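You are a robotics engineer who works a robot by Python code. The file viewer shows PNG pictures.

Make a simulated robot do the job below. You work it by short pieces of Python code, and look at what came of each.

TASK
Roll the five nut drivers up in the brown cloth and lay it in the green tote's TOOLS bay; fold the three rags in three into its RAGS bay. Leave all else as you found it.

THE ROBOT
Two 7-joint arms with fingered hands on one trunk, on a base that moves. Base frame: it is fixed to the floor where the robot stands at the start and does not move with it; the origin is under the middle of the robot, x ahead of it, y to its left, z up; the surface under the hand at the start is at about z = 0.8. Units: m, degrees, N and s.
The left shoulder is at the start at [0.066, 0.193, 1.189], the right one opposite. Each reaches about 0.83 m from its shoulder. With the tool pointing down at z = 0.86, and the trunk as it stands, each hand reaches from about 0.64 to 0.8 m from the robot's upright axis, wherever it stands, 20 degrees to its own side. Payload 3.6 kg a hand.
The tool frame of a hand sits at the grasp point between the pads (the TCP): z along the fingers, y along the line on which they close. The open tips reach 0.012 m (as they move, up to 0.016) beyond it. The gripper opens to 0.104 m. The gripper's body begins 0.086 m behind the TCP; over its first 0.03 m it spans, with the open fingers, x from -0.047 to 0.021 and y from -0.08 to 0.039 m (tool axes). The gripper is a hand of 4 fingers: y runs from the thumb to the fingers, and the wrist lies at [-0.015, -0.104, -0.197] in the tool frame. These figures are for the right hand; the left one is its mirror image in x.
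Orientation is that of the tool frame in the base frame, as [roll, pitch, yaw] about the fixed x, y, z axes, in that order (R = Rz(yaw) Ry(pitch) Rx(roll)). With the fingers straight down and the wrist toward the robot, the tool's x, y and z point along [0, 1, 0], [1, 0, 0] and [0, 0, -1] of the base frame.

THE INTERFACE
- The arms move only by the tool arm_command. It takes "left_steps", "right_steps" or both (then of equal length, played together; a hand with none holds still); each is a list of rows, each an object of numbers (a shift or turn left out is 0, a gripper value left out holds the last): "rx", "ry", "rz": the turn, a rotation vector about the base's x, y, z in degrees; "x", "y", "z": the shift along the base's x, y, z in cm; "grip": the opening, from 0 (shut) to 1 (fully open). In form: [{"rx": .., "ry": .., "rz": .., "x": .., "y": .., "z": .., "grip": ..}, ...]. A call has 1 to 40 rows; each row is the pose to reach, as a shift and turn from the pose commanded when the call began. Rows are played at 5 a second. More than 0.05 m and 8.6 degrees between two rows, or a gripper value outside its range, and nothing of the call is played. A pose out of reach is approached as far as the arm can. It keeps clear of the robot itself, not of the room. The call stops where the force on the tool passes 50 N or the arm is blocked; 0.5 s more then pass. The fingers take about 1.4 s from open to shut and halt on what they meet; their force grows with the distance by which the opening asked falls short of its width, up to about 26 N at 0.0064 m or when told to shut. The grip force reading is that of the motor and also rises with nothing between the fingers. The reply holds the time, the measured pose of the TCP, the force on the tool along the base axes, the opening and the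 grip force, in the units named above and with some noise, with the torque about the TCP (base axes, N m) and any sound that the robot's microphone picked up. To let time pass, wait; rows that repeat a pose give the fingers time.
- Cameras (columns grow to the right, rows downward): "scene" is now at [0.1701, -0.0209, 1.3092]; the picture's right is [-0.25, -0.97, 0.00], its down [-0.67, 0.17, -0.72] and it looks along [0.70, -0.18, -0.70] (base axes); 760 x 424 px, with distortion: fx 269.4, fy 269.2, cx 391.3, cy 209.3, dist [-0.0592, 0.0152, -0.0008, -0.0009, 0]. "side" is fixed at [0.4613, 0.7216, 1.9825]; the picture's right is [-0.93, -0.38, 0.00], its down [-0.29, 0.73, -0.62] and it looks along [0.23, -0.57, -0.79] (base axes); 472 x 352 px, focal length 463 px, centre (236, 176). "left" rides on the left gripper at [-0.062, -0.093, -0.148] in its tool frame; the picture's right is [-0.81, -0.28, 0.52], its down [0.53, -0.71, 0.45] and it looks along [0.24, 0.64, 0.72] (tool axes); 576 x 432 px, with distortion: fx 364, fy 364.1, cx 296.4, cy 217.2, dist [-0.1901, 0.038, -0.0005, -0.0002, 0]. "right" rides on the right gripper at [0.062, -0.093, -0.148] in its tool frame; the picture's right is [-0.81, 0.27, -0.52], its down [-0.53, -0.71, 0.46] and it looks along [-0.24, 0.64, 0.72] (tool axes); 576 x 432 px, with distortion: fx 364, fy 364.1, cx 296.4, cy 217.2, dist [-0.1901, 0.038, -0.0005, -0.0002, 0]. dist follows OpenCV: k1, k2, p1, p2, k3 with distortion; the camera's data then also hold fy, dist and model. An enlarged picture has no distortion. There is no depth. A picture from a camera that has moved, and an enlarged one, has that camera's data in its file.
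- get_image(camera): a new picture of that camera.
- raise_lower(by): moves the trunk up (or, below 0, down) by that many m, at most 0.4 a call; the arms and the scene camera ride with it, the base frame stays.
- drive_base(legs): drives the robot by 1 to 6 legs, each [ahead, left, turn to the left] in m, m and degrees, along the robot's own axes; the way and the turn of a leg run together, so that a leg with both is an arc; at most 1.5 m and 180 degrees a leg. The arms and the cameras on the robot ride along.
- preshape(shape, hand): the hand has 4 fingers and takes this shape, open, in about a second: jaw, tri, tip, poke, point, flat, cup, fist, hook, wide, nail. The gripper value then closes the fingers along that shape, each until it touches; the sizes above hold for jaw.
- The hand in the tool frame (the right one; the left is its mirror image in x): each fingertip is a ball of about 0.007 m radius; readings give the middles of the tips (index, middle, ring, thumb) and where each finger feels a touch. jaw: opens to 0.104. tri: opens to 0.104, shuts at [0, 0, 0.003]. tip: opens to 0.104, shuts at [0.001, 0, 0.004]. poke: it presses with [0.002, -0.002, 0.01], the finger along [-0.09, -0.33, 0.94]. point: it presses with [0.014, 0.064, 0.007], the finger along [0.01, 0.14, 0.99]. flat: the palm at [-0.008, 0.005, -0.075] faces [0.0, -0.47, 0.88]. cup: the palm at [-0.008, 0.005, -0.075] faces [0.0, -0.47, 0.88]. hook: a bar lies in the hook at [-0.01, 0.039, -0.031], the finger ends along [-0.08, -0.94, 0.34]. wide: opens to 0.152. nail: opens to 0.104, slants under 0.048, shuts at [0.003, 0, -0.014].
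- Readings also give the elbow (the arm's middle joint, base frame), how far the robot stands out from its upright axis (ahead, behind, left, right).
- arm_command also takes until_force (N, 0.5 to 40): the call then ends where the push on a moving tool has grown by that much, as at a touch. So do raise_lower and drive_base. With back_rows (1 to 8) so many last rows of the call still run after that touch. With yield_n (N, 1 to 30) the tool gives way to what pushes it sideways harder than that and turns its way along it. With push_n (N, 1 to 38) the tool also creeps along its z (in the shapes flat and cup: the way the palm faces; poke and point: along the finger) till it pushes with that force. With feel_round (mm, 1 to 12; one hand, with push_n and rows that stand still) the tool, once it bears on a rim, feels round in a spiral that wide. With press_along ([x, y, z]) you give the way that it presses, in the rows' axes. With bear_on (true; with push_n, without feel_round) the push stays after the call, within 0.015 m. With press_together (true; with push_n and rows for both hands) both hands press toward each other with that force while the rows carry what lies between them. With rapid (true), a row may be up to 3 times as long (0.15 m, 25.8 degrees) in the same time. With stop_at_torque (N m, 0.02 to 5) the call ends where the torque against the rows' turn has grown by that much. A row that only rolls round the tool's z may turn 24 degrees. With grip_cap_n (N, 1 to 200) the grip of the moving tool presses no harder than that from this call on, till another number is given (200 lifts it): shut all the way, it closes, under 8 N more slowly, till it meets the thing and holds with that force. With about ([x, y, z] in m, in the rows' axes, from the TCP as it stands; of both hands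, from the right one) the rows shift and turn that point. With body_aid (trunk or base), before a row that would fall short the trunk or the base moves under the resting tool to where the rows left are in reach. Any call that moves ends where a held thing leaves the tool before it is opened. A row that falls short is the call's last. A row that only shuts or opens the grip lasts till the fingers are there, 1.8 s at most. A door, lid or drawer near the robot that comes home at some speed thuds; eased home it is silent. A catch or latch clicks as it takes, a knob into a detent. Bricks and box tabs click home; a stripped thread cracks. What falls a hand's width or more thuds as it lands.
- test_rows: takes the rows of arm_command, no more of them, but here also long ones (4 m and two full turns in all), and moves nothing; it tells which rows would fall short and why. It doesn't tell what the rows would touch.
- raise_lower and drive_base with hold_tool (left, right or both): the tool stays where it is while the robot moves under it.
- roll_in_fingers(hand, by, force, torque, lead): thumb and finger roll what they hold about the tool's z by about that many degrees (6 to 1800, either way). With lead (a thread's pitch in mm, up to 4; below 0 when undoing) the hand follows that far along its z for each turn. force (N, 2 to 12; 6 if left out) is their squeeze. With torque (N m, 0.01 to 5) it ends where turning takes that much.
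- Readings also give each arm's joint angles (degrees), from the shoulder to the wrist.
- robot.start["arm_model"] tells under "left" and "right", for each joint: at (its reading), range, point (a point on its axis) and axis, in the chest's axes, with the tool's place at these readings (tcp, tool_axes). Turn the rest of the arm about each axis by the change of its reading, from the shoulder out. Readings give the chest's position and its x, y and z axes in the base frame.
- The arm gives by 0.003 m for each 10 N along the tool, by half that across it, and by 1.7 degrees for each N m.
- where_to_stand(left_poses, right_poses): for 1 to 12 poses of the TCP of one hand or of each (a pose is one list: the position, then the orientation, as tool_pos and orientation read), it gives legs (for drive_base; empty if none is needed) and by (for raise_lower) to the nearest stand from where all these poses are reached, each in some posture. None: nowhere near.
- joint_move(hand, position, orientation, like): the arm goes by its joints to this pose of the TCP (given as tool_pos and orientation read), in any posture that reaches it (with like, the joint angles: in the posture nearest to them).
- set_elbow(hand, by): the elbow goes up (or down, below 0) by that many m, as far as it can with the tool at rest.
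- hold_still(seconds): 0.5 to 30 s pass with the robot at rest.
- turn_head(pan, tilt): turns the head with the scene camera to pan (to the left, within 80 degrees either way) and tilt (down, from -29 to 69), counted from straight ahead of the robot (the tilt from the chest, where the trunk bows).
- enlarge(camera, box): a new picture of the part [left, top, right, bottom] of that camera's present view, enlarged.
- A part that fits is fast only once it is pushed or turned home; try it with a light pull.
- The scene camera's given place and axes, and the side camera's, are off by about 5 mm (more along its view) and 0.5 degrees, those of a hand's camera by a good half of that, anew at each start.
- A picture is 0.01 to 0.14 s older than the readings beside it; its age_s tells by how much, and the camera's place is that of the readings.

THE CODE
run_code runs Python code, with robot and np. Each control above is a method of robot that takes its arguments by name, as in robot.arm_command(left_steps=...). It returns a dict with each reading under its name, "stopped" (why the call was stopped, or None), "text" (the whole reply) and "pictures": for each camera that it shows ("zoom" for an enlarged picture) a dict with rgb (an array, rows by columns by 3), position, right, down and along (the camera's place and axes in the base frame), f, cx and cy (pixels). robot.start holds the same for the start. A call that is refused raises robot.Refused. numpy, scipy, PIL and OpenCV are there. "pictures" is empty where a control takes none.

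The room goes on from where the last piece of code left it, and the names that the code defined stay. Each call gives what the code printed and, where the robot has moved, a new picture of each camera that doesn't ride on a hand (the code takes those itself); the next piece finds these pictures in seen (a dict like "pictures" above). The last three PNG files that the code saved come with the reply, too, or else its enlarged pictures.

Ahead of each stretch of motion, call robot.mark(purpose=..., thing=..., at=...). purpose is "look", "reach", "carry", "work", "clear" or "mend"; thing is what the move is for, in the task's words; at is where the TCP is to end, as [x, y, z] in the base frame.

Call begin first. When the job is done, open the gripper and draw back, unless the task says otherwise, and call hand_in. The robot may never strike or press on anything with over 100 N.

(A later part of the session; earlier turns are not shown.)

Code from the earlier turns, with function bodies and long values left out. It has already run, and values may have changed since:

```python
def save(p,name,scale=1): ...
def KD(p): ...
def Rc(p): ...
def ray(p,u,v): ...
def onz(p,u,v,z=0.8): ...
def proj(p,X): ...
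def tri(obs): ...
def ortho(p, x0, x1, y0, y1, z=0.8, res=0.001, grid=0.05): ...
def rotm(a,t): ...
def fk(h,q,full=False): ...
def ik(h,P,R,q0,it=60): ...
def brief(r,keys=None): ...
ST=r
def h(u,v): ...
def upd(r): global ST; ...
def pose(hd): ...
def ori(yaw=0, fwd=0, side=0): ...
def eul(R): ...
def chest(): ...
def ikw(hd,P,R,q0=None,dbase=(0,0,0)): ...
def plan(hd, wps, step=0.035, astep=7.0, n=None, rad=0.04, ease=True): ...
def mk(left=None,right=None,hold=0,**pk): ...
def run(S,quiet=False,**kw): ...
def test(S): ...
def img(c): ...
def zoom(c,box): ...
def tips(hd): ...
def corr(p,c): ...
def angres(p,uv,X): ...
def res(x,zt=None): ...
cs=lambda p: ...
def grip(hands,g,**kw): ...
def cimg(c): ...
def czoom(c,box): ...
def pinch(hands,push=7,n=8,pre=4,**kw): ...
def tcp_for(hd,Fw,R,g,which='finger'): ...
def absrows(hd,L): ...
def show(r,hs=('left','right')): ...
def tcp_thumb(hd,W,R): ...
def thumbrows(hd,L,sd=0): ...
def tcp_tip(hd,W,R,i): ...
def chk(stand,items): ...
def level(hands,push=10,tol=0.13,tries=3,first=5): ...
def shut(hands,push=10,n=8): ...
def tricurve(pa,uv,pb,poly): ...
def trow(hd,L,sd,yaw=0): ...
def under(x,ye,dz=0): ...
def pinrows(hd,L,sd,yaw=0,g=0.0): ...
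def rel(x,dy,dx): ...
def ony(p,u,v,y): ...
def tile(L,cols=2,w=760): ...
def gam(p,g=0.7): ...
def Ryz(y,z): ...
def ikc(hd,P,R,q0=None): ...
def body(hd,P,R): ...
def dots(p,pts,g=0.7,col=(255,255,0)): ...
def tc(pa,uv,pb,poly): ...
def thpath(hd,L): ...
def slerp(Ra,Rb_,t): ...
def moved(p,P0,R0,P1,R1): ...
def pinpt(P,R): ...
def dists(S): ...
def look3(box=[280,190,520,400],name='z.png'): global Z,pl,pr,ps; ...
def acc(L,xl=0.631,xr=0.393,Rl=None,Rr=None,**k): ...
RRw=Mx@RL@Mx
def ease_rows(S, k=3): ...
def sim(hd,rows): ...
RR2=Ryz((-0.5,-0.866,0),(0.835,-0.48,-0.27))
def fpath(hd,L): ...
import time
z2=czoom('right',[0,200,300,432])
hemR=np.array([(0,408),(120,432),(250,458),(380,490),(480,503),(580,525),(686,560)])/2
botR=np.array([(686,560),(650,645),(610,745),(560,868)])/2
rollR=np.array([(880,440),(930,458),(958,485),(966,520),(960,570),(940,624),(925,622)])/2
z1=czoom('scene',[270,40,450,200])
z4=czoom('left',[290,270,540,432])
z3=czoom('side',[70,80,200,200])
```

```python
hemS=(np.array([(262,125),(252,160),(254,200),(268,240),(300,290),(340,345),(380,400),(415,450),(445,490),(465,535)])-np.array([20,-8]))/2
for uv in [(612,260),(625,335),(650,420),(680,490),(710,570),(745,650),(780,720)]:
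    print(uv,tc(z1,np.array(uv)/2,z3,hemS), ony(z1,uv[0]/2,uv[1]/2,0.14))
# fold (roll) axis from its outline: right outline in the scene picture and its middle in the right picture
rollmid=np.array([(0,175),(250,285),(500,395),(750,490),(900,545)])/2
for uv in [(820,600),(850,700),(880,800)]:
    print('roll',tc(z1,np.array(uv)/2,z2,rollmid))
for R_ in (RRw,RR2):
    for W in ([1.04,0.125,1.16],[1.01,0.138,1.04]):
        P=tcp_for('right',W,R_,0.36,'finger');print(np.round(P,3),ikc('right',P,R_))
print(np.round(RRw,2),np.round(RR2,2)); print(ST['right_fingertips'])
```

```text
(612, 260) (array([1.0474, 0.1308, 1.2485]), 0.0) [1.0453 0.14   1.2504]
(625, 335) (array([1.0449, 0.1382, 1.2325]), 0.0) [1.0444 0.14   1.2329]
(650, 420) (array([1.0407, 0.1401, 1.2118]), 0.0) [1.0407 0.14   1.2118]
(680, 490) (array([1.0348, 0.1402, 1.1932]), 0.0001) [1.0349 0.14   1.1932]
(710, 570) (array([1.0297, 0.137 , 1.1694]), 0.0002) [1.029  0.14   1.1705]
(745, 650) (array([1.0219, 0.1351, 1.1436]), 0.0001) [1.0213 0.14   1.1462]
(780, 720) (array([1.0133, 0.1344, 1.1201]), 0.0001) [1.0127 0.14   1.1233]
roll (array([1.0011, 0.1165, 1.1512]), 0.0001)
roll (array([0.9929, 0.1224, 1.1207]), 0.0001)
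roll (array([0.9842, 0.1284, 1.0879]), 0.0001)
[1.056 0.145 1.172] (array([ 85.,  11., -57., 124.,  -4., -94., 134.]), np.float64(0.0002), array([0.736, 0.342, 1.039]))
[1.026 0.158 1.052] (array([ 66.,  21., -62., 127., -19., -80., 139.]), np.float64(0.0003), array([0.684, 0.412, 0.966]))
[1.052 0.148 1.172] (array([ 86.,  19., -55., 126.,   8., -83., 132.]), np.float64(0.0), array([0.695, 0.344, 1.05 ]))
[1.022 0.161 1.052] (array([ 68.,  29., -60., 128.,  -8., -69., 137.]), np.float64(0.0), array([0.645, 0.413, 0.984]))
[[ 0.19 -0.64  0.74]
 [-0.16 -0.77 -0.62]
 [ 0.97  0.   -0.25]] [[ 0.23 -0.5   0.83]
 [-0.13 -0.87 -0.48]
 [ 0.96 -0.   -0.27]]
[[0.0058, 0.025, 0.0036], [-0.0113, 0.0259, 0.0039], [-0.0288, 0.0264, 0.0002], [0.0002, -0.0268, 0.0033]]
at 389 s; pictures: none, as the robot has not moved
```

```python
def fw(W,R,g): return (tcp_for('right',W,R,g,'finger'),R,g)
S=ease_rows(mk(right=[fw([0.935,0.165,1.145],RRw,0.36),fw([0.98,0.158,1.175],RRw,0.36),fw([1.012,0.141,1.175],RRw,0.36)],step=0.025,rad=0.04),3)
print(len(S['right_steps']));test(S)
robot.mark(purpose='reach',thing='red rag: second corner, along its hem',at=[1.028,0.161,1.186])
r=run(S); show(r,('right',)); print(tips('right'))
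def lk(sb=[290,90,430,240],rb=[100,200,400,425]):
    global z1,z2
    z1=czoom('scene',sb); save(gam(z1,0.5),'a.png',2)
    z2=czoom('right',rb); save(gam(z2,0.7),'b.png',2)
lk()
```

```text
14
every row is in reach
right fingertips at the last pose, as now bent (base frame): [[1.016, 0.139, 1.191], [1.012, 0.141, 1.175], [1.006, 0.146, 1.159], [1.047, 0.179, 1.186]]
time_s=392.1; stopped=None; right_tool_pos=[1.0282, 0.161, 1.1866]; right_orientation=[-179.2, -75.3, -40.9]; right_wrist_force=[-0.5, 0.4, -0.3]; right_gripper_width=0.0377; right_grip_force=0.0; right_joint angles=[88.2, 15.9, -56.0, 130.0, 1.1, -98.6, 136.0]; right_elbow=[0.711, 0.337, 1.056]; robot x, y, heading=[0.9659, 0.6823, -89.2]; chest position=[0.9626, 0.6356, 1.1964]
  >> ["right joints allow a turn about the tool's z of: [50.0, -110.0]"]
right F [-0.5, 0.4, -0.3] T [-0.07, -0.01, 0.09] touch None w 0.0377 gf 0.0 ori [-179.2, -75.3, -40.9] pos [1.0282, 0.161, 1.1866]
[[1.0159 0.1387 1.1912]
 [1.0122 0.1406 1.1746]
 [1.0058 0.1455 1.1586]
 [1.048  0.1794 1.1861]]
at 392 s; pictures: scene, side, a.png, b.png
```

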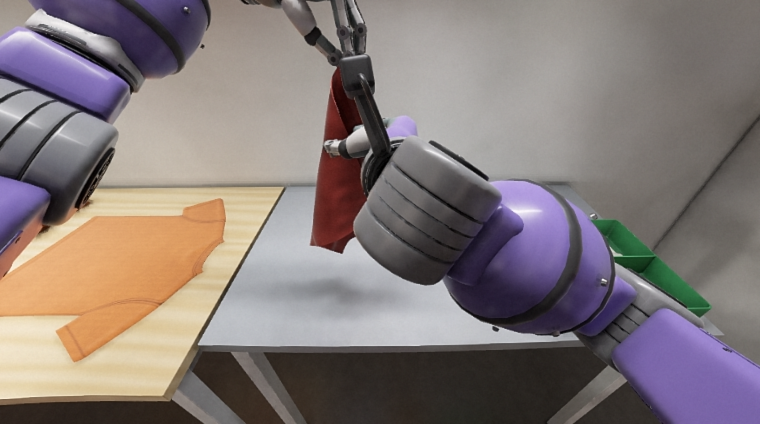

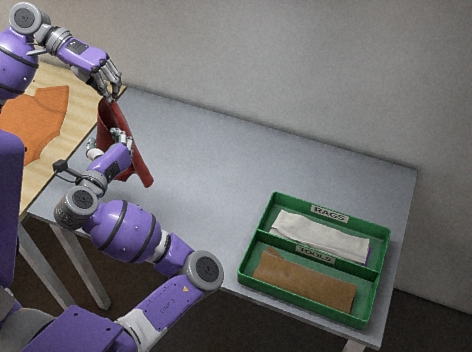

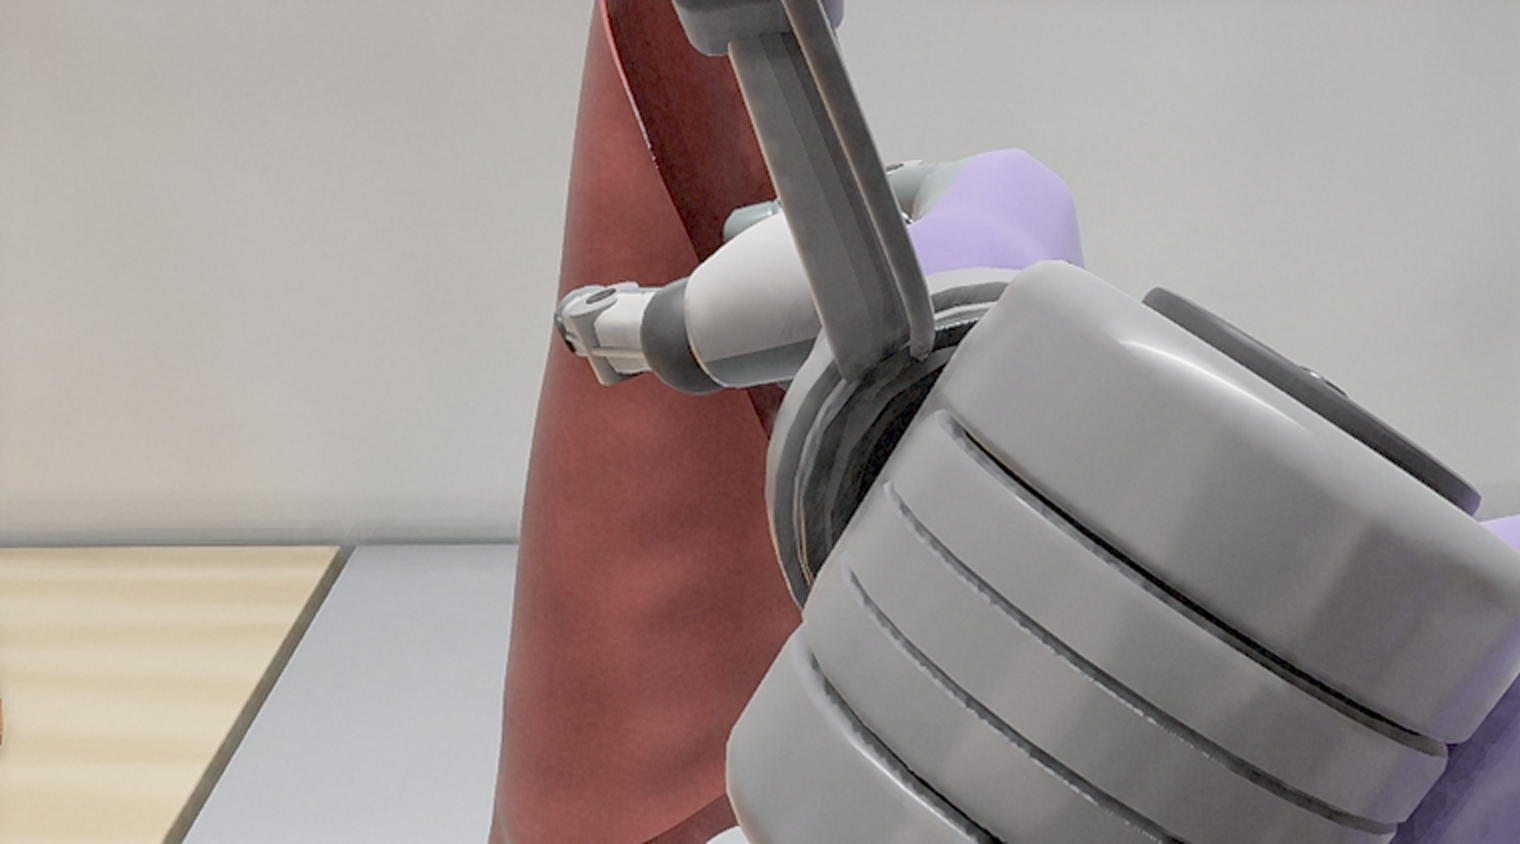

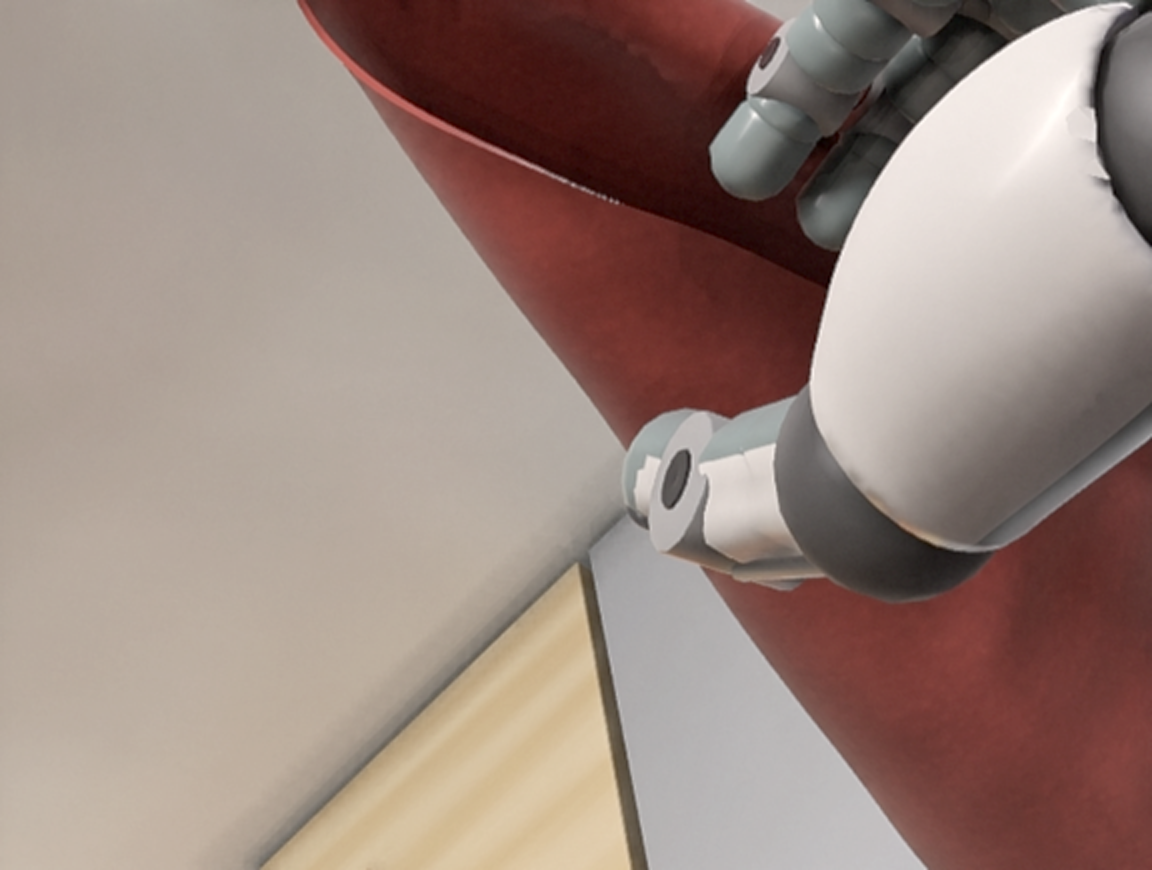

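```python
hemR=np.array([(305,15),(340,58),(400,103),(500,150),(620,202),(720,238),(825,285)])/2
for uv in [(625,80),(655,160),(680,220),(698,255)]:
    print('hem',uv,tc(z1,np.array(uv)/2,z2,hemR))
S=ease_rows(mk(right=[fw([1.024,0.129,1.176],RRw,0.36),fw([1.041,0.123,1.172],RRw,0.36),fw([1.040,0.125,1.14],RRw,0.36),fw([1.033,0.130,1.105],slerp(RRw,RR2,0.3),0.34)],step=0.011,rad=0.012),2)
print(len(S['right_steps']));test(S)
robot.mark(purpose='reach',thing='red rag: second corner, along its hem',at=[1.047,0.151,1.117])
r=run(S); show(r,('right',)); print(tips('right'))
lk([280,110,420,270],[100,200,400,425])
z3=czoom('side',[70,80,200,200]); save(gam(z3,0.55),'c.png',2)
```

```text
hem (625, 80) (array([1.0381, 0.1561, 1.2347]), 0.0)
hem (655, 160) (array([1.0335, 0.1559, 1.217 ]), 0.0)
hem (680, 220) (array([1.029 , 0.1565, 1.2033]), 0.0)
hem (698, 255) (array([1.0248, 0.1608, 1.1964]), 0.0)
13
every row is in reach
right fingertips at the last pose, as now bent (base frame): [[1.036, 0.127, 1.121], [1.032, 0.129, 1.105], [1.025, 0.134, 1.089], [1.064, 0.17, 1.116]]
time_s=395.1; stopped=None; right_tool_pos=[1.0464, 0.1507, 1.1165]; right_orientation=[180.0, -75.5, -36.9]; right_wrist_force=[-0.2, 0.6, 0.2]; right_gripper_width=0.0367; right_grip_force=0.1; right_joint angles=[80.8, 19.3, -63.1, 126.3, -6.4, -86.0, 140.5]; right_elbow=[0.695, 0.36, 1.021]; robot x, y, heading=[0.9659, 0.6823, -89.2]; chest position=[0.9625, 0.6356, 1.1964]
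  >> ["right joints allow a turn about the tool's z of: [70.0, -240.0]"]
right F [-0.2, 0.6, 0.2] T [-0.01, 0.01, 0.03] touch None w 0.0367 gf 0.1 ori [180.0, -75.5, -36.9] pos [1.0464, 0.1507, 1.1165]
[[1.0353 0.1277 1.1212]
 [1.0324 0.1302 1.1044]
 [1.0256 0.1331 1.0903]
 [1.0651 0.1702 1.1159]]
at 396 s; pictures: scene, side, a.png, b.png, c.png
```

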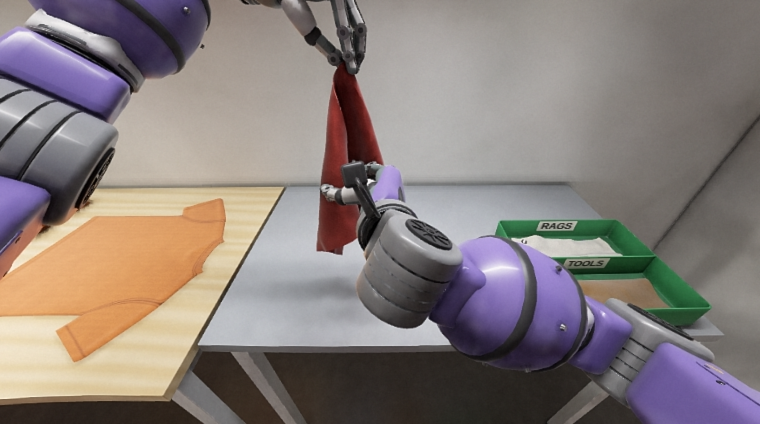

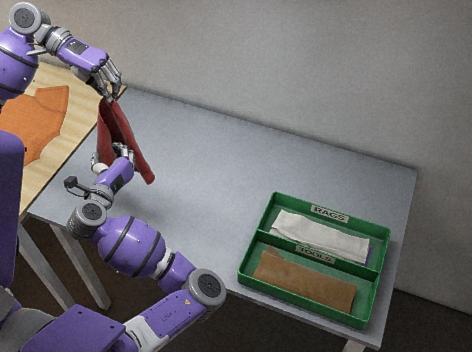

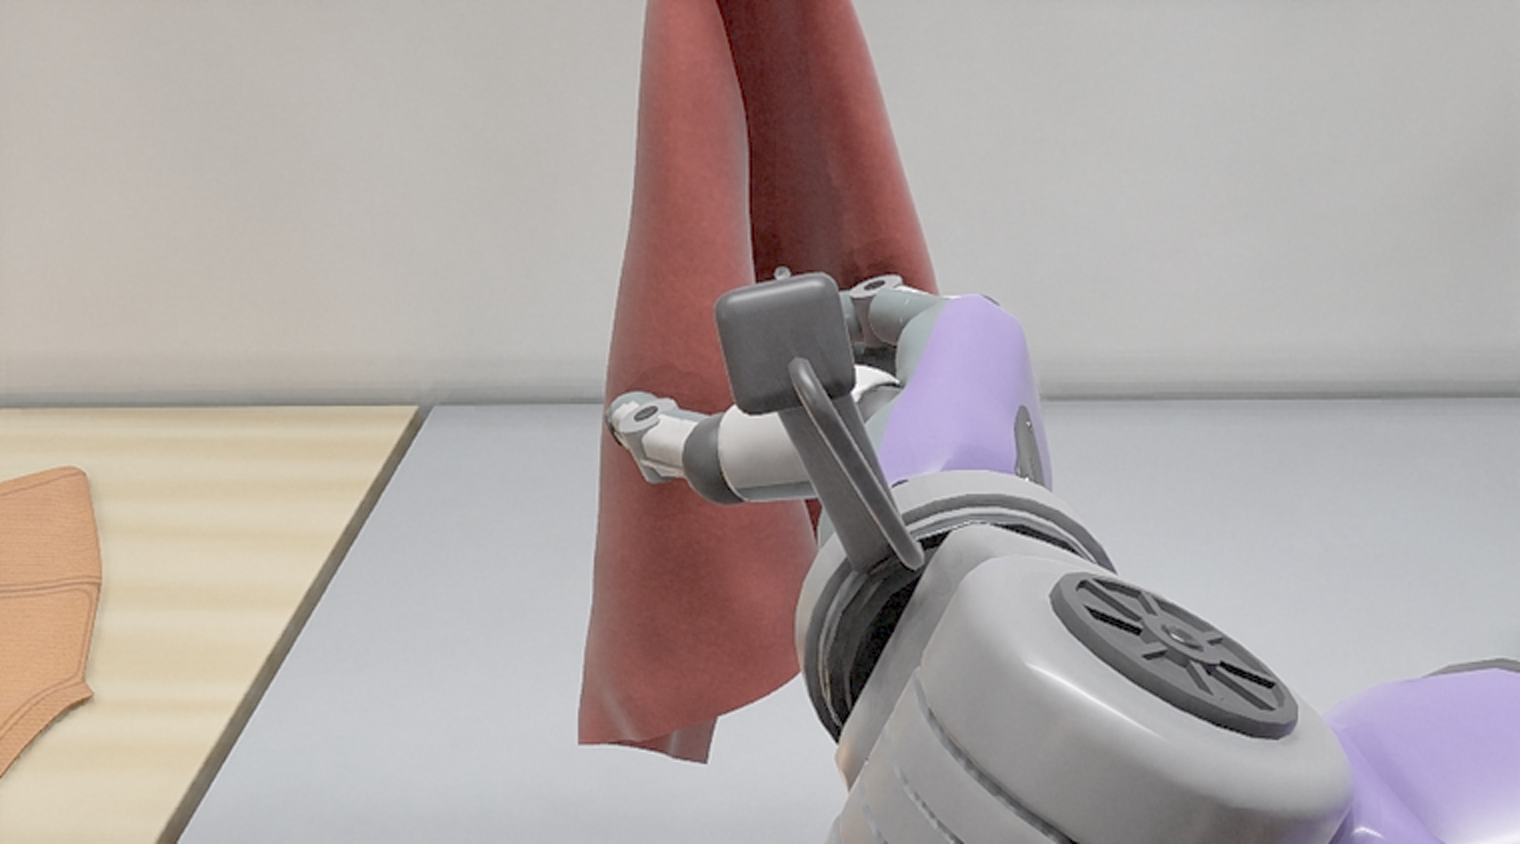

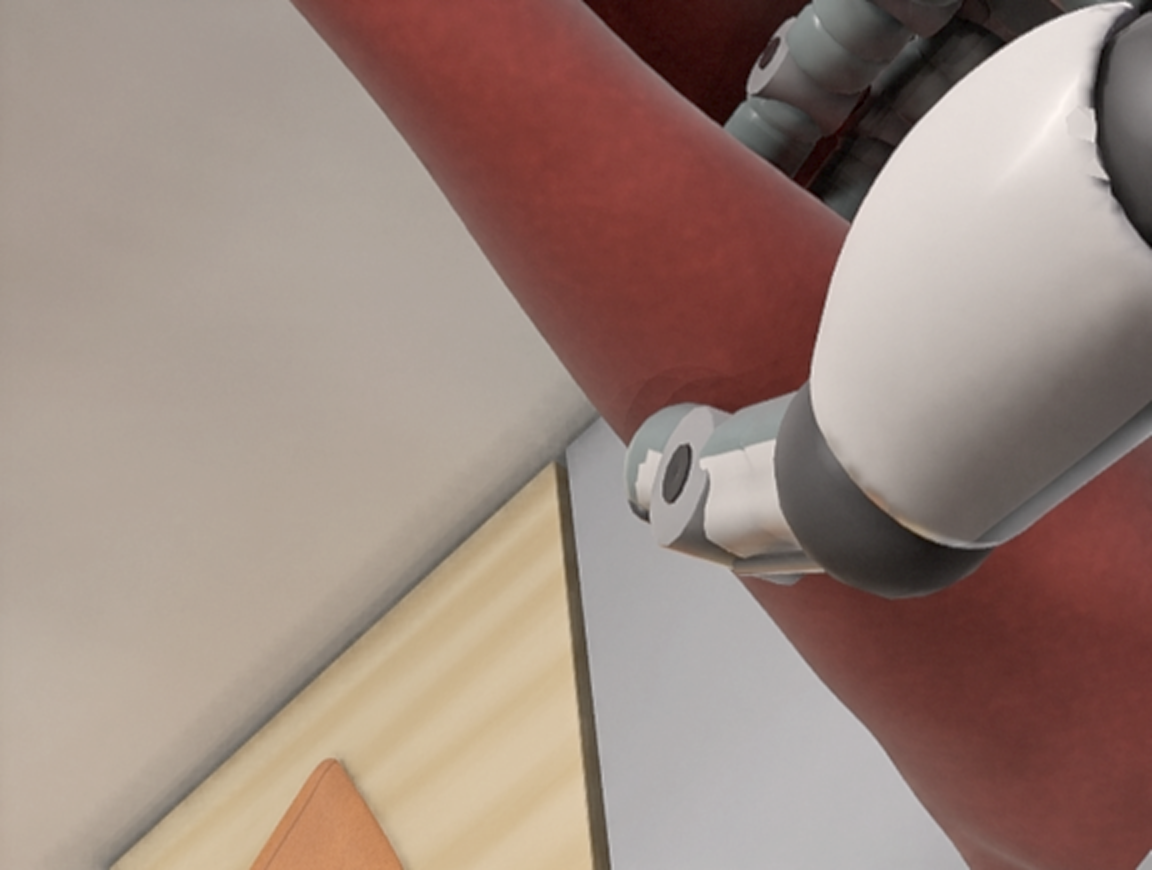

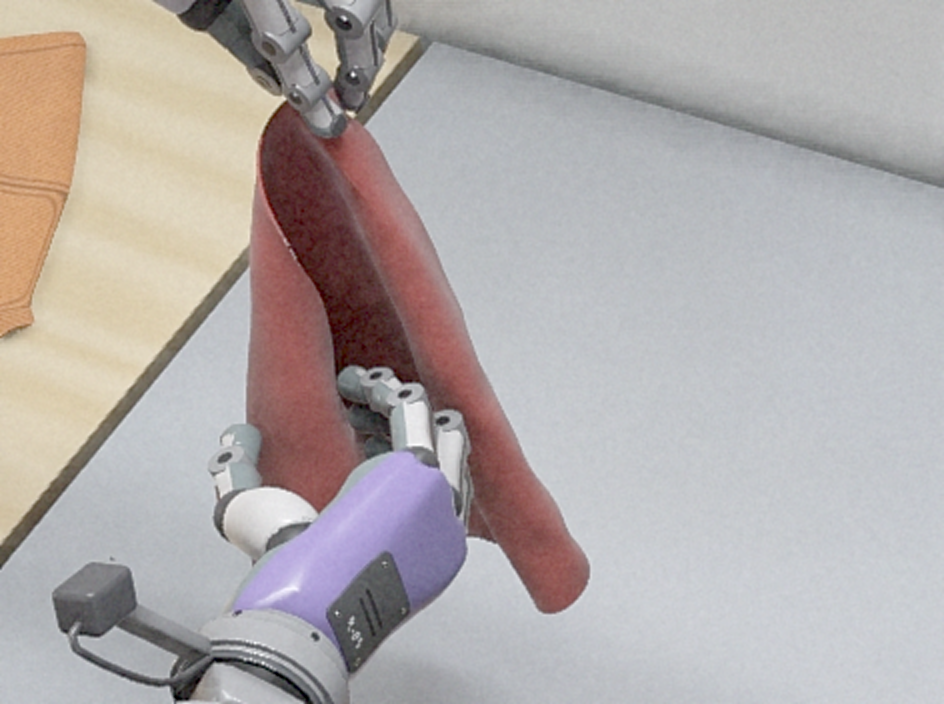

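```python
print(pose('right')[0], tips('right'))
z3=czoom('side',[85,110,165,195]); save(gam(z3,0.5),'c.png',2)
z2=czoom('right',[180,100,480,325]); save(gam(z2,0.55),'b.png',2)
z4=czoom('left',[290,270,576,432]); save(gam(z4,0.55),'a.png',2)
```

```text
[1.0464 0.1507 1.1165] [[1.0353 0.1277 1.1212]
 [1.0324 0.1302 1.1044]
 [1.0256 0.1331 1.0903]
 [1.0651 0.1702 1.1159]]
at 396 s; pictures: c.png, b.png, a.png
```

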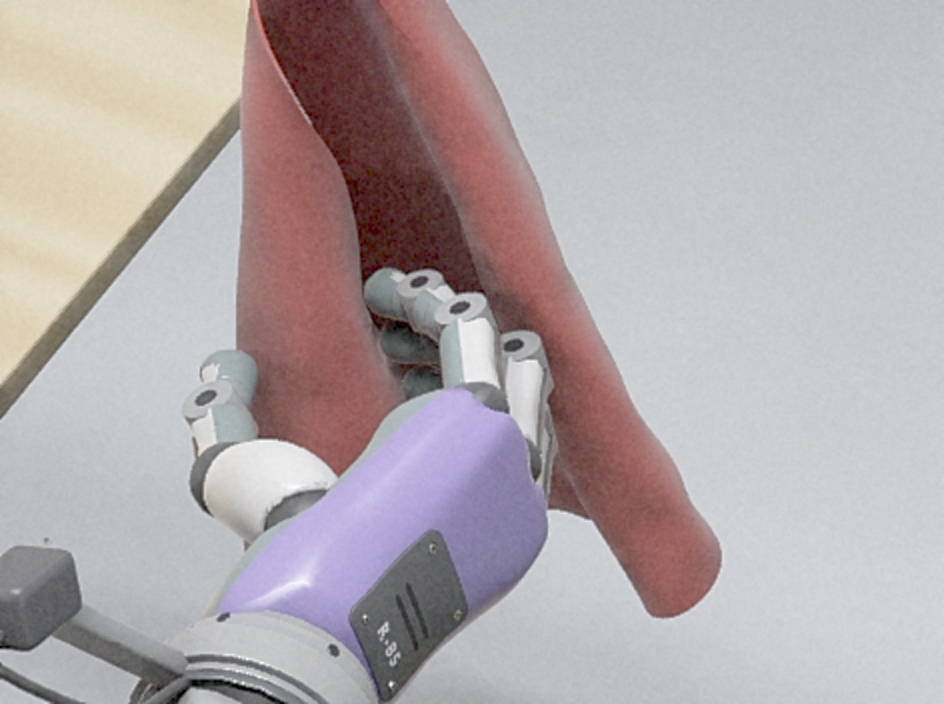

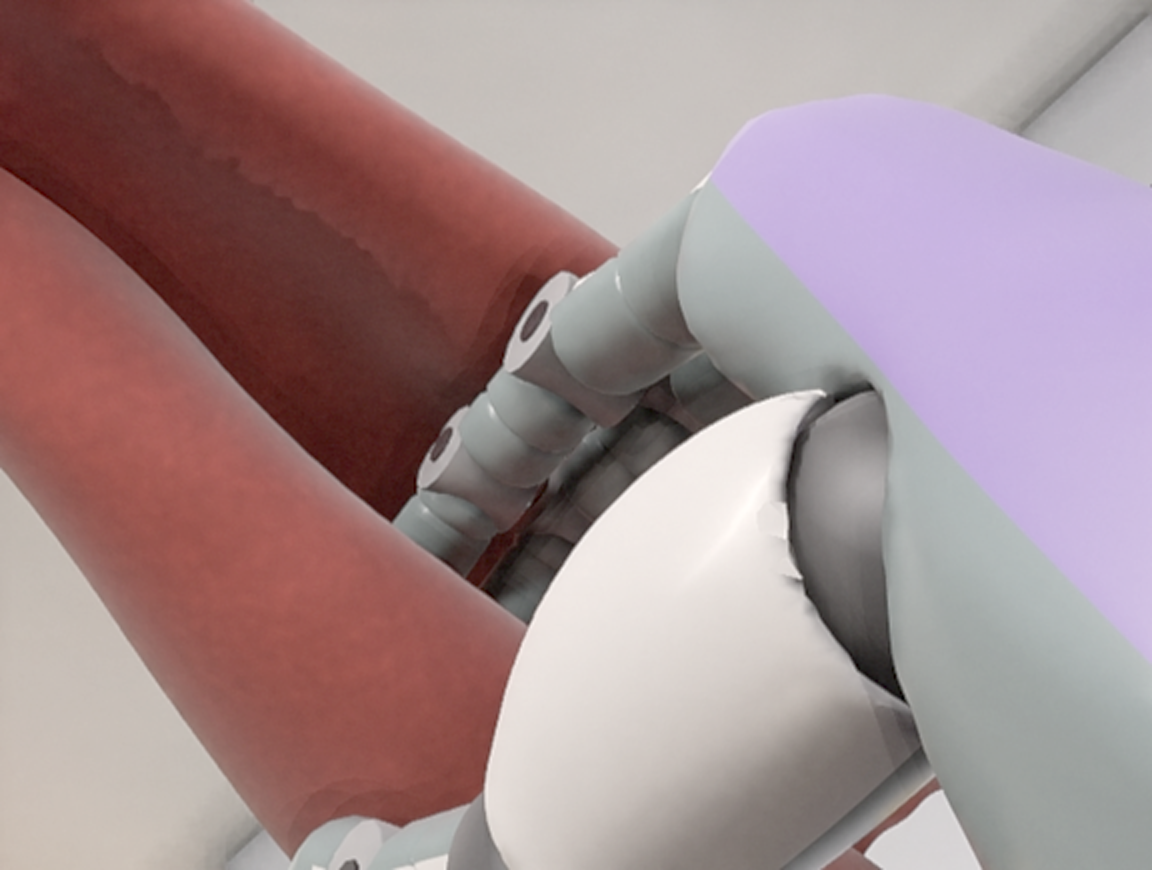

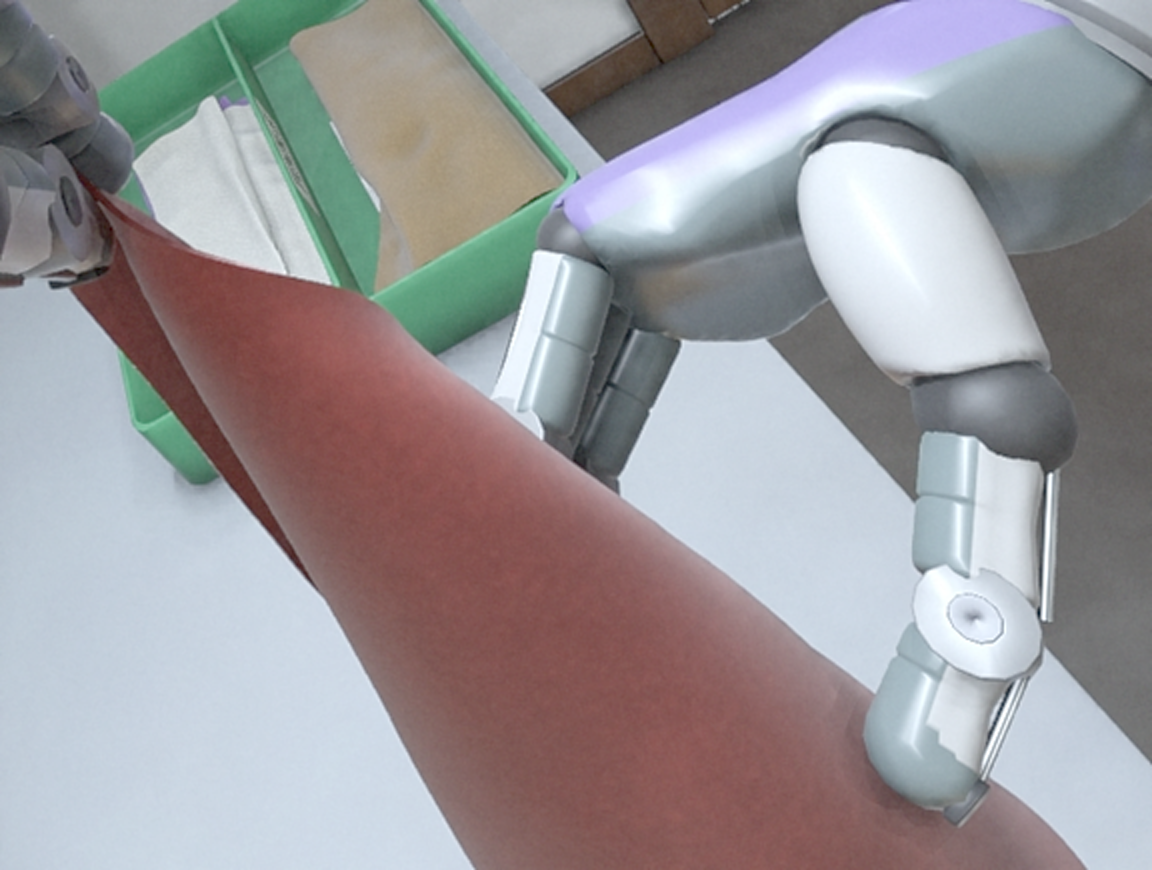

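```python
for P in ([1.025,0.11,1.27],[1.025,0.13,1.27]):
  for yaw,f,sd in ((-92,25,0),(-92,25,25),(-92,25,40),(-92,10,40),(-75,25,40),(-75,10,40),(-60,20,40),(-60,20,50),(-45,20,40)):
    R=ori(yaw,f,sd);q,e,el=ikc('left',np.array(P),R)
    print(P,yaw,f,sd,q,round(e,4),el,'y',np.round(R[:,1],2),'z',np.round(R[:,2],2),body('left',np.array(P),R))
```

```text
[1.025, 0.11, 1.27] -92 25 0 [124.  20. -47.  45. 119. -95. -52.] 0.0 [1.248 0.327 1.246] y [-0.91  0.03  0.42] z [-0.42  0.01 -0.91] {'wrist': array([1.202, 0.089, 1.405]), 'cam': array([1.174, 0.167, 1.365])}
[1.025, 0.11, 1.27] -92 25 25 [115.  35. -45.  81. 108. -72. -47.] 0.0 [1.32  0.354 1.201] y [-0.91  0.03  0.42] z [-0.4  -0.41 -0.82] {'wrist': array([1.2  , 0.174, 1.394]), 'cam': array([1.159, 0.224, 1.329])}
[1.025, 0.11, 1.27] -92 25 40 [111.  41. -45.  97.  97. -59. -43.] 0.0 [1.348 0.373 1.183] y [-0.91  0.03  0.42] z [-0.35 -0.63 -0.69] {'wrist': array([1.191, 0.219, 1.372]), 'cam': array([1.145, 0.249, 1.297])}
[1.025, 0.11, 1.27] -92 10 40 [120.  37. -52.  92.  94. -70. -45.] 0.0 [1.328 0.361 1.222] y [-0.98  0.03  0.17] z [-0.16 -0.64 -0.75] {'wrist': array([1.159, 0.221, 1.41 ]), 'cam': array([1.134, 0.249, 1.326])}
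[1.025, 0.11, 1.27] -75 25 40 [117.  44. -55. 108.  74. -56. -13.] 0.0001 [1.359 0.382 1.207] y [-0.88 -0.23  0.42] z [-0.15 -0.7  -0.69] {'wrist': array([1.152, 0.263, 1.372]), 'cam': array([1.1  , 0.278, 1.297])}
[1.025, 0.11, 1.27] -75 10 40 [126.  38. -60. 100.  79. -69. -20.] 0.0 [1.331 0.367 1.245] y [-0.95 -0.25  0.17] z [ 0.04 -0.66 -0.75] {'wrist': array([1.121, 0.255, 1.41 ]), 'cam': array([1.089, 0.275, 1.326])}
[1.025, 0.11, 1.27] -60 20 40 [127.  40. -64. 110.  61. -69.   6.] 0.0 [1.338 0.372 1.245] y [-0.81 -0.47  0.34] z [ 0.09 -0.69 -0.72] {'wrist': array([1.1  , 0.286, 1.385]), 'cam': array([1.051, 0.29 , 1.307])}
[1.025, 0.11, 1.27] -60 20 50 [126.  39. -65. 116.  48. -72.  10.] 0.0 [1.334 0.368 1.24 ] y [-0.81 -0.47  0.34] z [ 0.19 -0.77 -0.6 ] {'wrist': array([1.08 , 0.305, 1.364]), 'cam': array([1.038, 0.295, 1.283])}
[1.025, 0.11, 1.27] -45 20 40 [132.  34. -71. 110.  51. -81.  23.] 0.0 [1.311 0.362 1.272] y [-0.66 -0.66  0.34] z [ 0.27 -0.64 -0.72] {'wrist': array([1.052, 0.299, 1.385]), 'cam': array([1.004, 0.29 , 1.307])}
[1.025, 0.13, 1.27] -92 25 0 [121.  24. -46.  56. 120. -93. -46.] 0.0001 [1.269 0.331 1.232] y [-0.91  0.03  0.42] z [-0.42  0.01 -0.91] {'wrist': array([1.202, 0.109, 1.405]), 'cam': array([1.174, 0.187, 1.365])}
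[1.025, 0.13, 1.27] -92 25 25 [114.  37. -45.  87. 108. -71. -43.] 0.0 [1.331 0.361 1.197] y [-0.91  0.03  0.42] z [-0.4  -0.41 -0.82] {'wrist': array([1.2  , 0.194, 1.394]), 'cam': array([1.159, 0.244, 1.329])}
[1.025, 0.13, 1.27] -92 25 40 [110.  43. -45. 102.  97. -58. -40.] 0.0001 [1.358 0.381 1.181] y [-0.91  0.03  0.42] z [-0.35 -0.63 -0.69] {'wrist': array([1.191, 0.239, 1.372]), 'cam': array([1.145, 0.269, 1.297])}
[1.025, 0.13, 1.27] -92 10 40 [120.  39. -51.  97.  94. -70. -42.] 0.0 [1.337 0.367 1.22 ] y [-0.98  0.03  0.17] z [-0.16 -0.64 -0.75] {'wrist': array([1.159, 0.241, 1.41 ]), 'cam': array([1.134, 0.269, 1.326])}
[1.025, 0.13, 1.27] -75 25 40 [117.  46. -54. 112.  74. -57. -10.] 0.0 [1.366 0.389 1.208] y [-0.88 -0.23  0.42] z [-0.15 -0.7  -0.69] {'wrist': array([1.152, 0.283, 1.372]), 'cam': array([1.1  , 0.298, 1.297])}
[1.025, 0.13, 1.27] -75 10 40 [126.  40. -59. 105.  79. -71. -17.] 0.0 [1.338 0.372 1.245] y [-0.95 -0.25  0.17] z [ 0.04 -0.66 -0.75] {'wrist': array([1.121, 0.275, 1.41 ]), 'cam': array([1.089, 0.295, 1.326])}
[1.025, 0.13, 1.27] -60 20 40 [127.  41. -63. 114.  61. -71.   9.] 0.0001 [1.344 0.377 1.247] y [-0.81 -0.47  0.34] z [ 0.09 -0.69 -0.72] {'wrist': array([1.1  , 0.306, 1.385]), 'cam': array([1.051, 0.31 , 1.307])}
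[1.025, 0.13, 1.27] -60 20 50 [126.  40. -65. 120.  49. -74.  12.] 0.0 [1.339 0.372 1.243] y [-0.81 -0.47  0.34] z [ 0.19 -0.77 -0.6 ] {'wrist': array([1.08 , 0.325, 1.364]), 'cam': array([1.038, 0.315, 1.283])}
[1.025, 0.13, 1.27] -45 20 40 [133.  35. -70. 114.  52. -84.  25.] 0.0 [1.315 0.365 1.275] y [-0.66 -0.66  0.34] z [ 0.27 -0.64 -0.72] {'wrist': array([1.052, 0.319, 1.385]), 'cam': array([1.004, 0.31 , 1.307])}
at 396 s; pictures: none, as the robot has not moved
```

```python
PL,RL_=pose('left')
RLt=ori(-92,15,40)
S1=mk(right=[fw([1.0,0.137,1.108],slerp(RRw,RR2,0.4),0.36),fw([0.96,0.165,1.085],slerp(RRw,RR2,0.7),0.36),fw([0.925,0.175,1.05],RR2,0.36)],n=16,step=0.01,rad=0.02)
n=16
Lr=[]
for i in range(1,n+1):
    t=np.clip((i-3)/(n-3),0,1);s=t*t*(3-2*t)
    Lr.append((PL,slerp(RL_,RLt,s),0.0))
S={'left_steps':absrows('left',Lr),'right_steps':ease_rows({'right_steps':mk(right=[fw([1.0,0.137,1.108],slerp(RRw,RR2,0.4),0.36),fw([0.96,0.165,1.085],slerp(RRw,RR2,0.7),0.36),fw([0.925,0.175,1.05],RR2,0.36)],n=14,step=0.01,rad=0.02)['right_steps']},2)['right_steps']}
test(S);print(sim('right',S['right_steps'])[-1])
robot.mark(purpose='mend',thing='red rag: free the curled hem and let the flap hang open',at=[0.94,0.198,1.062])
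r=run(S,grip_cap_n=12); show(r)
time.sleep(2.0)
lk([260,50,440,280],[0,150,400,432])
z3=czoom('side',[70,80,200,200]); save(gam(z3,0.55),'c.png',2)
```

```text
every row is in reach
left fingertips at the last pose, as now bent (base frame): [[1.021, 0.111, 1.264], [1.025, 0.098, 1.274], [1.029, 0.088, 1.287], [1.031, 0.105, 1.267]]
right fingertips at the last pose, as now bent (base frame): [[0.93, 0.173, 1.066], [0.926, 0.175, 1.05], [0.918, 0.179, 1.036], [0.953, 0.219, 1.061]]
[ 67.  50. -58. 142.  -3. -65. 144.   0.]
time_s=400.0; stopped=None; left_tool_pos=[1.0257, 0.11, 1.2692]; left_orientation=[161.1, -38.0, -79.9]; left_wrist_force=[-0.6, -0.8, 0.2]; left_gripper_width=0.0; left_grip_force=11.7; left_joint angles=[117.2, 38.5, -49.6, 93.7, 95.1, -66.9, -44.4]; left_elbow=[1.335, 0.365, 1.21]; right_tool_pos=[0.9371, 0.1983, 1.0611]; right_orientation=[-179.6, -74.2, -29.9]; right_wrist_force=[-0.1, 0.5, 0.1]; right_gripper_width=0.0379; right_grip_force=0.2; right_joint angles=[65.9, 49.6, -57.4, 142.0, -2.6, -64.0, 143.6]; right_elbow=[0.55, 0.46, 1.027]; robot x, y, heading=[0.9659, 0.6823, -89.2]; chest position=[0.9626, 0.6357, 1.1965]
  >> ["left joints allow a turn about the tool's z of: [140.0, -190.0]", "right joints allow a turn about the tool's z of: [80.0, -60.0]"]
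left F [-0.6, -0.8, 0.2] T [0.1, -0.09, -0.03] touch None w 0.0 gf 11.7 ori [161.1, -38.0, -79.9] pos [1.0257, 0.11, 1.2692]
right F [-0.1, 0.5, 0.1] T [-0.02, 0.0, 0.01] touch None w 0.0379 gf 0.2 ori [-179.6, -74.2, -29.9] pos [0.9371, 0.1983, 1.0611]
at 403 s; pictures: scene, side, a.png, b.png, c.png
```

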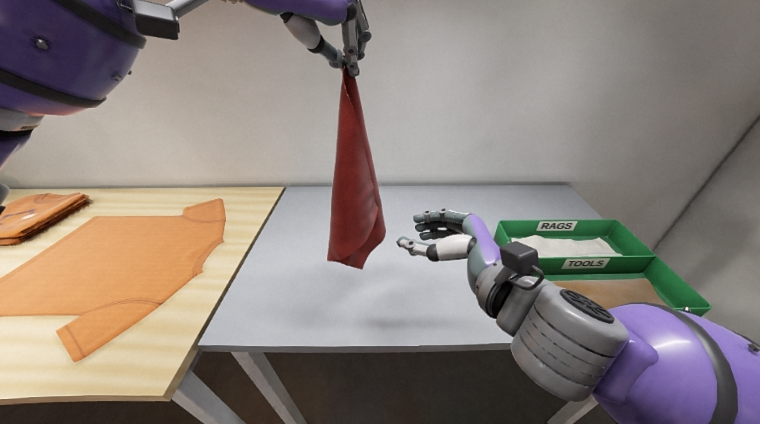

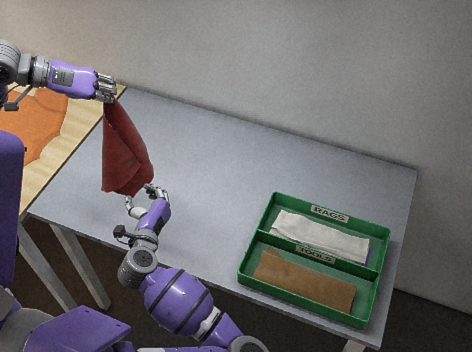

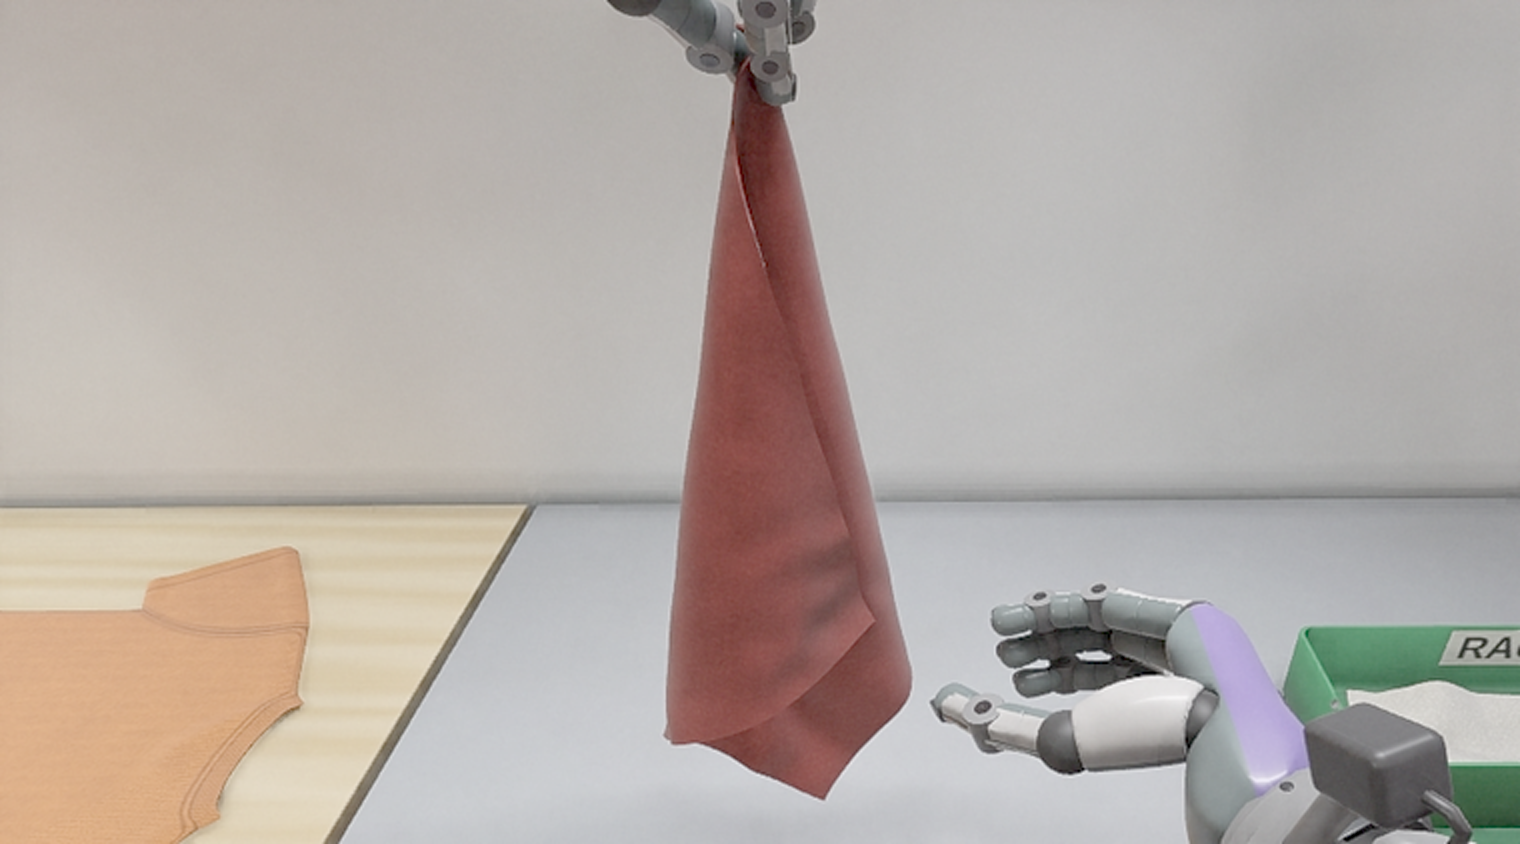

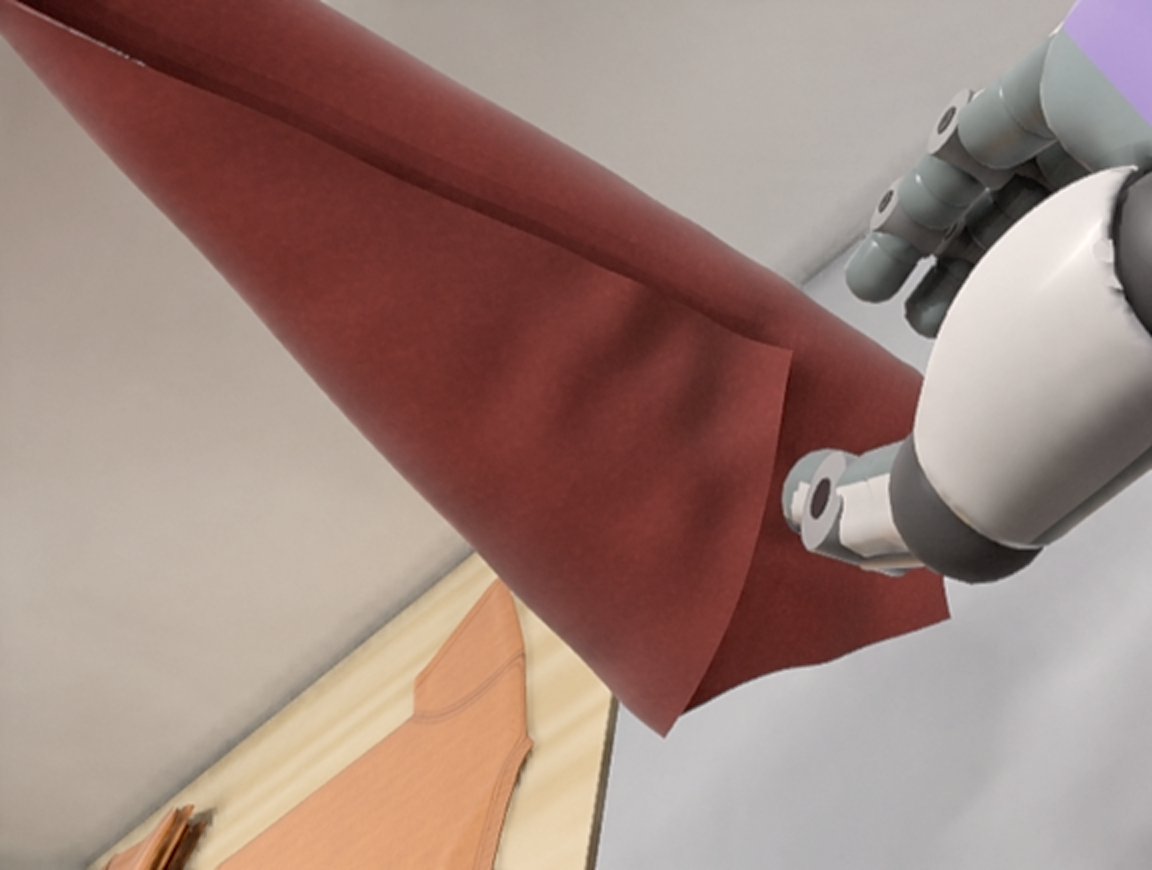

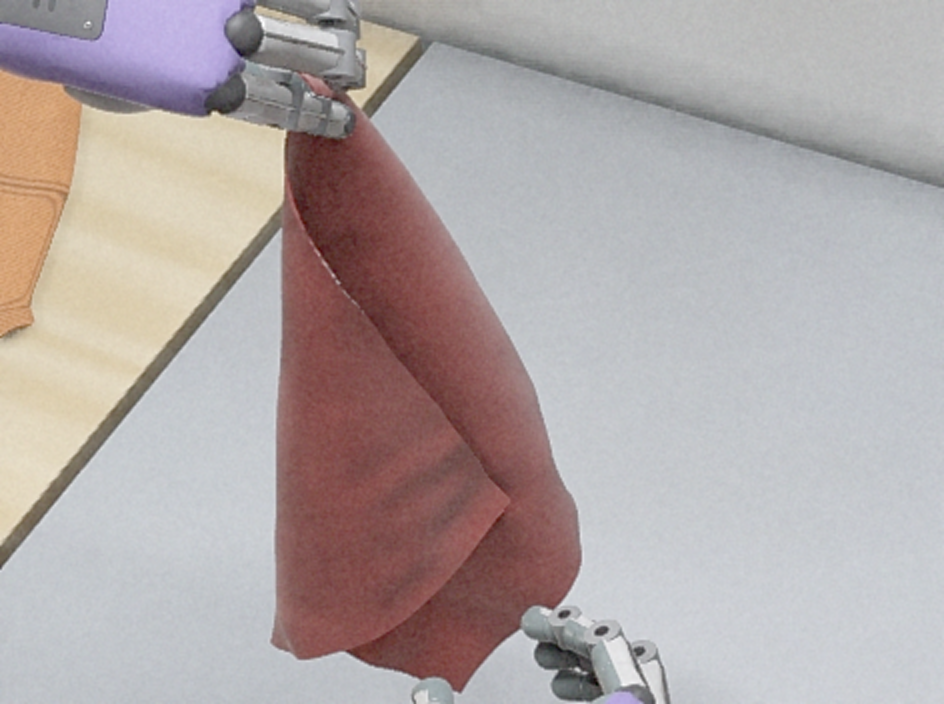

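```python
off=np.array([20,-8])
def s3(u,v): return (z3,(u-off[0])/2,(v-off[1])/2)
print('B',tri([(z1,875/2,621/2),(z2,793/2,351/2)]),tri([(z2,793/2,351/2),s3(511,501)]),tri([(z1,875/2,621/2),s3(511,501)]))
print('C',tri([(z1,825/2,799/2),(z2,950/2,617/2)]),tri([(z1,825/2,799/2),s3(460,692)]))
print('foldbot',tri([(z1,665/2,739/2),(z2,665/2,737/2)]),tri([(z1,665/2,739/2),s3(272,642)]))
hemS=(np.array([(287,190),(305,235),(340,285),(380,335),(420,385),(460,435),(490,478),(511,501)])-off)/2
for uv in [(748,200),(765,265),(790,350),(815,440),(845,520),(858,580)]: print('hem',tc(z1,np.array(uv)/2,z3,hemS))
botS=(np.array([(511,501),(480,540),(440,590),(400,625),(350,651),(300,659),(272,642)])-off)/2
for uv in [(850,648),(815,682),(780,712),(740,734),(700,742)]: print('bot',tc(z1,np.array(uv)/2,z3,botS))
bodS=(np.array([(460,692),(485,660),(520,630),(560,598),(578,570),(581,540)])-off)/2
for uv in [(845,770),(865,742),(890,718),(908,698)]: print('body edge CD',tc(z1,np.array(uv)/2,z3,bodS))
bodS=(np.array([(460,692),(420,675),(380,665),(350,652)])-off)/2
for uv in [(790,785),(750,768),(710,746)]: print('body edge CB',tc(z1,np.array(uv)/2,z3,bodS))
```

```text
B (array([0.9881, 0.1174, 1.0252]), [0.0024, 0.0024]) (array([1.0055, 0.0823, 1.0072]), [0.0009, 0.0009]) (array([0.9955, 0.0931, 1.0119]), [0.0086, 0.0086])
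C (array([1.0188, 0.138 , 0.9106]), [0.0013, 0.0013]) (array([1.0199, 0.1374, 0.9151]), [0.0024, 0.0024])
foldbot (array([1.0897, 0.1707, 0.9829]), [0.006, 0.006]) (array([1.0805, 0.1814, 0.9947]), [0.0074, 0.0074])
hem (array([1.029 , 0.1348, 1.2306]), 0.0)
hem (array([1.0253, 0.1327, 1.2063]), 0.0)
hem (array([1.0196, 0.1253, 1.1693]), 0.0)
hem (array([1.0134, 0.1141, 1.1226]), 0.0002)
hem (array([1.0026, 0.106 , 1.0753]), 0.0001)
hem (array([0.9985, 0.0955, 1.032 ]), 0.0)
bot (array([1.    , 0.1416, 1.0246]), 0.0)
bot (array([1.0034, 0.2406, 1.0907]), 0.0)
bot (array([1.0454, 0.1029, 0.9452]), 0.0)
bot (array([1.084 , 0.0501, 0.8752]), 0.0)
bot (array([ 1.1461, -0.0565,  0.7601]), 0.0001)
body edge CD (array([1.0055, 0.1472, 0.9457]), 0.0)
body edge CD (array([0.9945, 0.1455, 0.9648]), 0.0)
body edge CD (array([0.9809, 0.152 , 0.9881]), 0.0)
body edge CD (array([0.9719, 0.1506, 1.0004]), 0.0)
body edge CB (array([1.0371, 0.1392, 0.925 ]), 0.0)
body edge CB (array([1.0526, 0.159 , 0.9592]), 0.0001)
body edge CB (array([1.0691, 0.1499, 0.9559]), 0.0092)
at 403 s; pictures: none, as the robot has not moved
```

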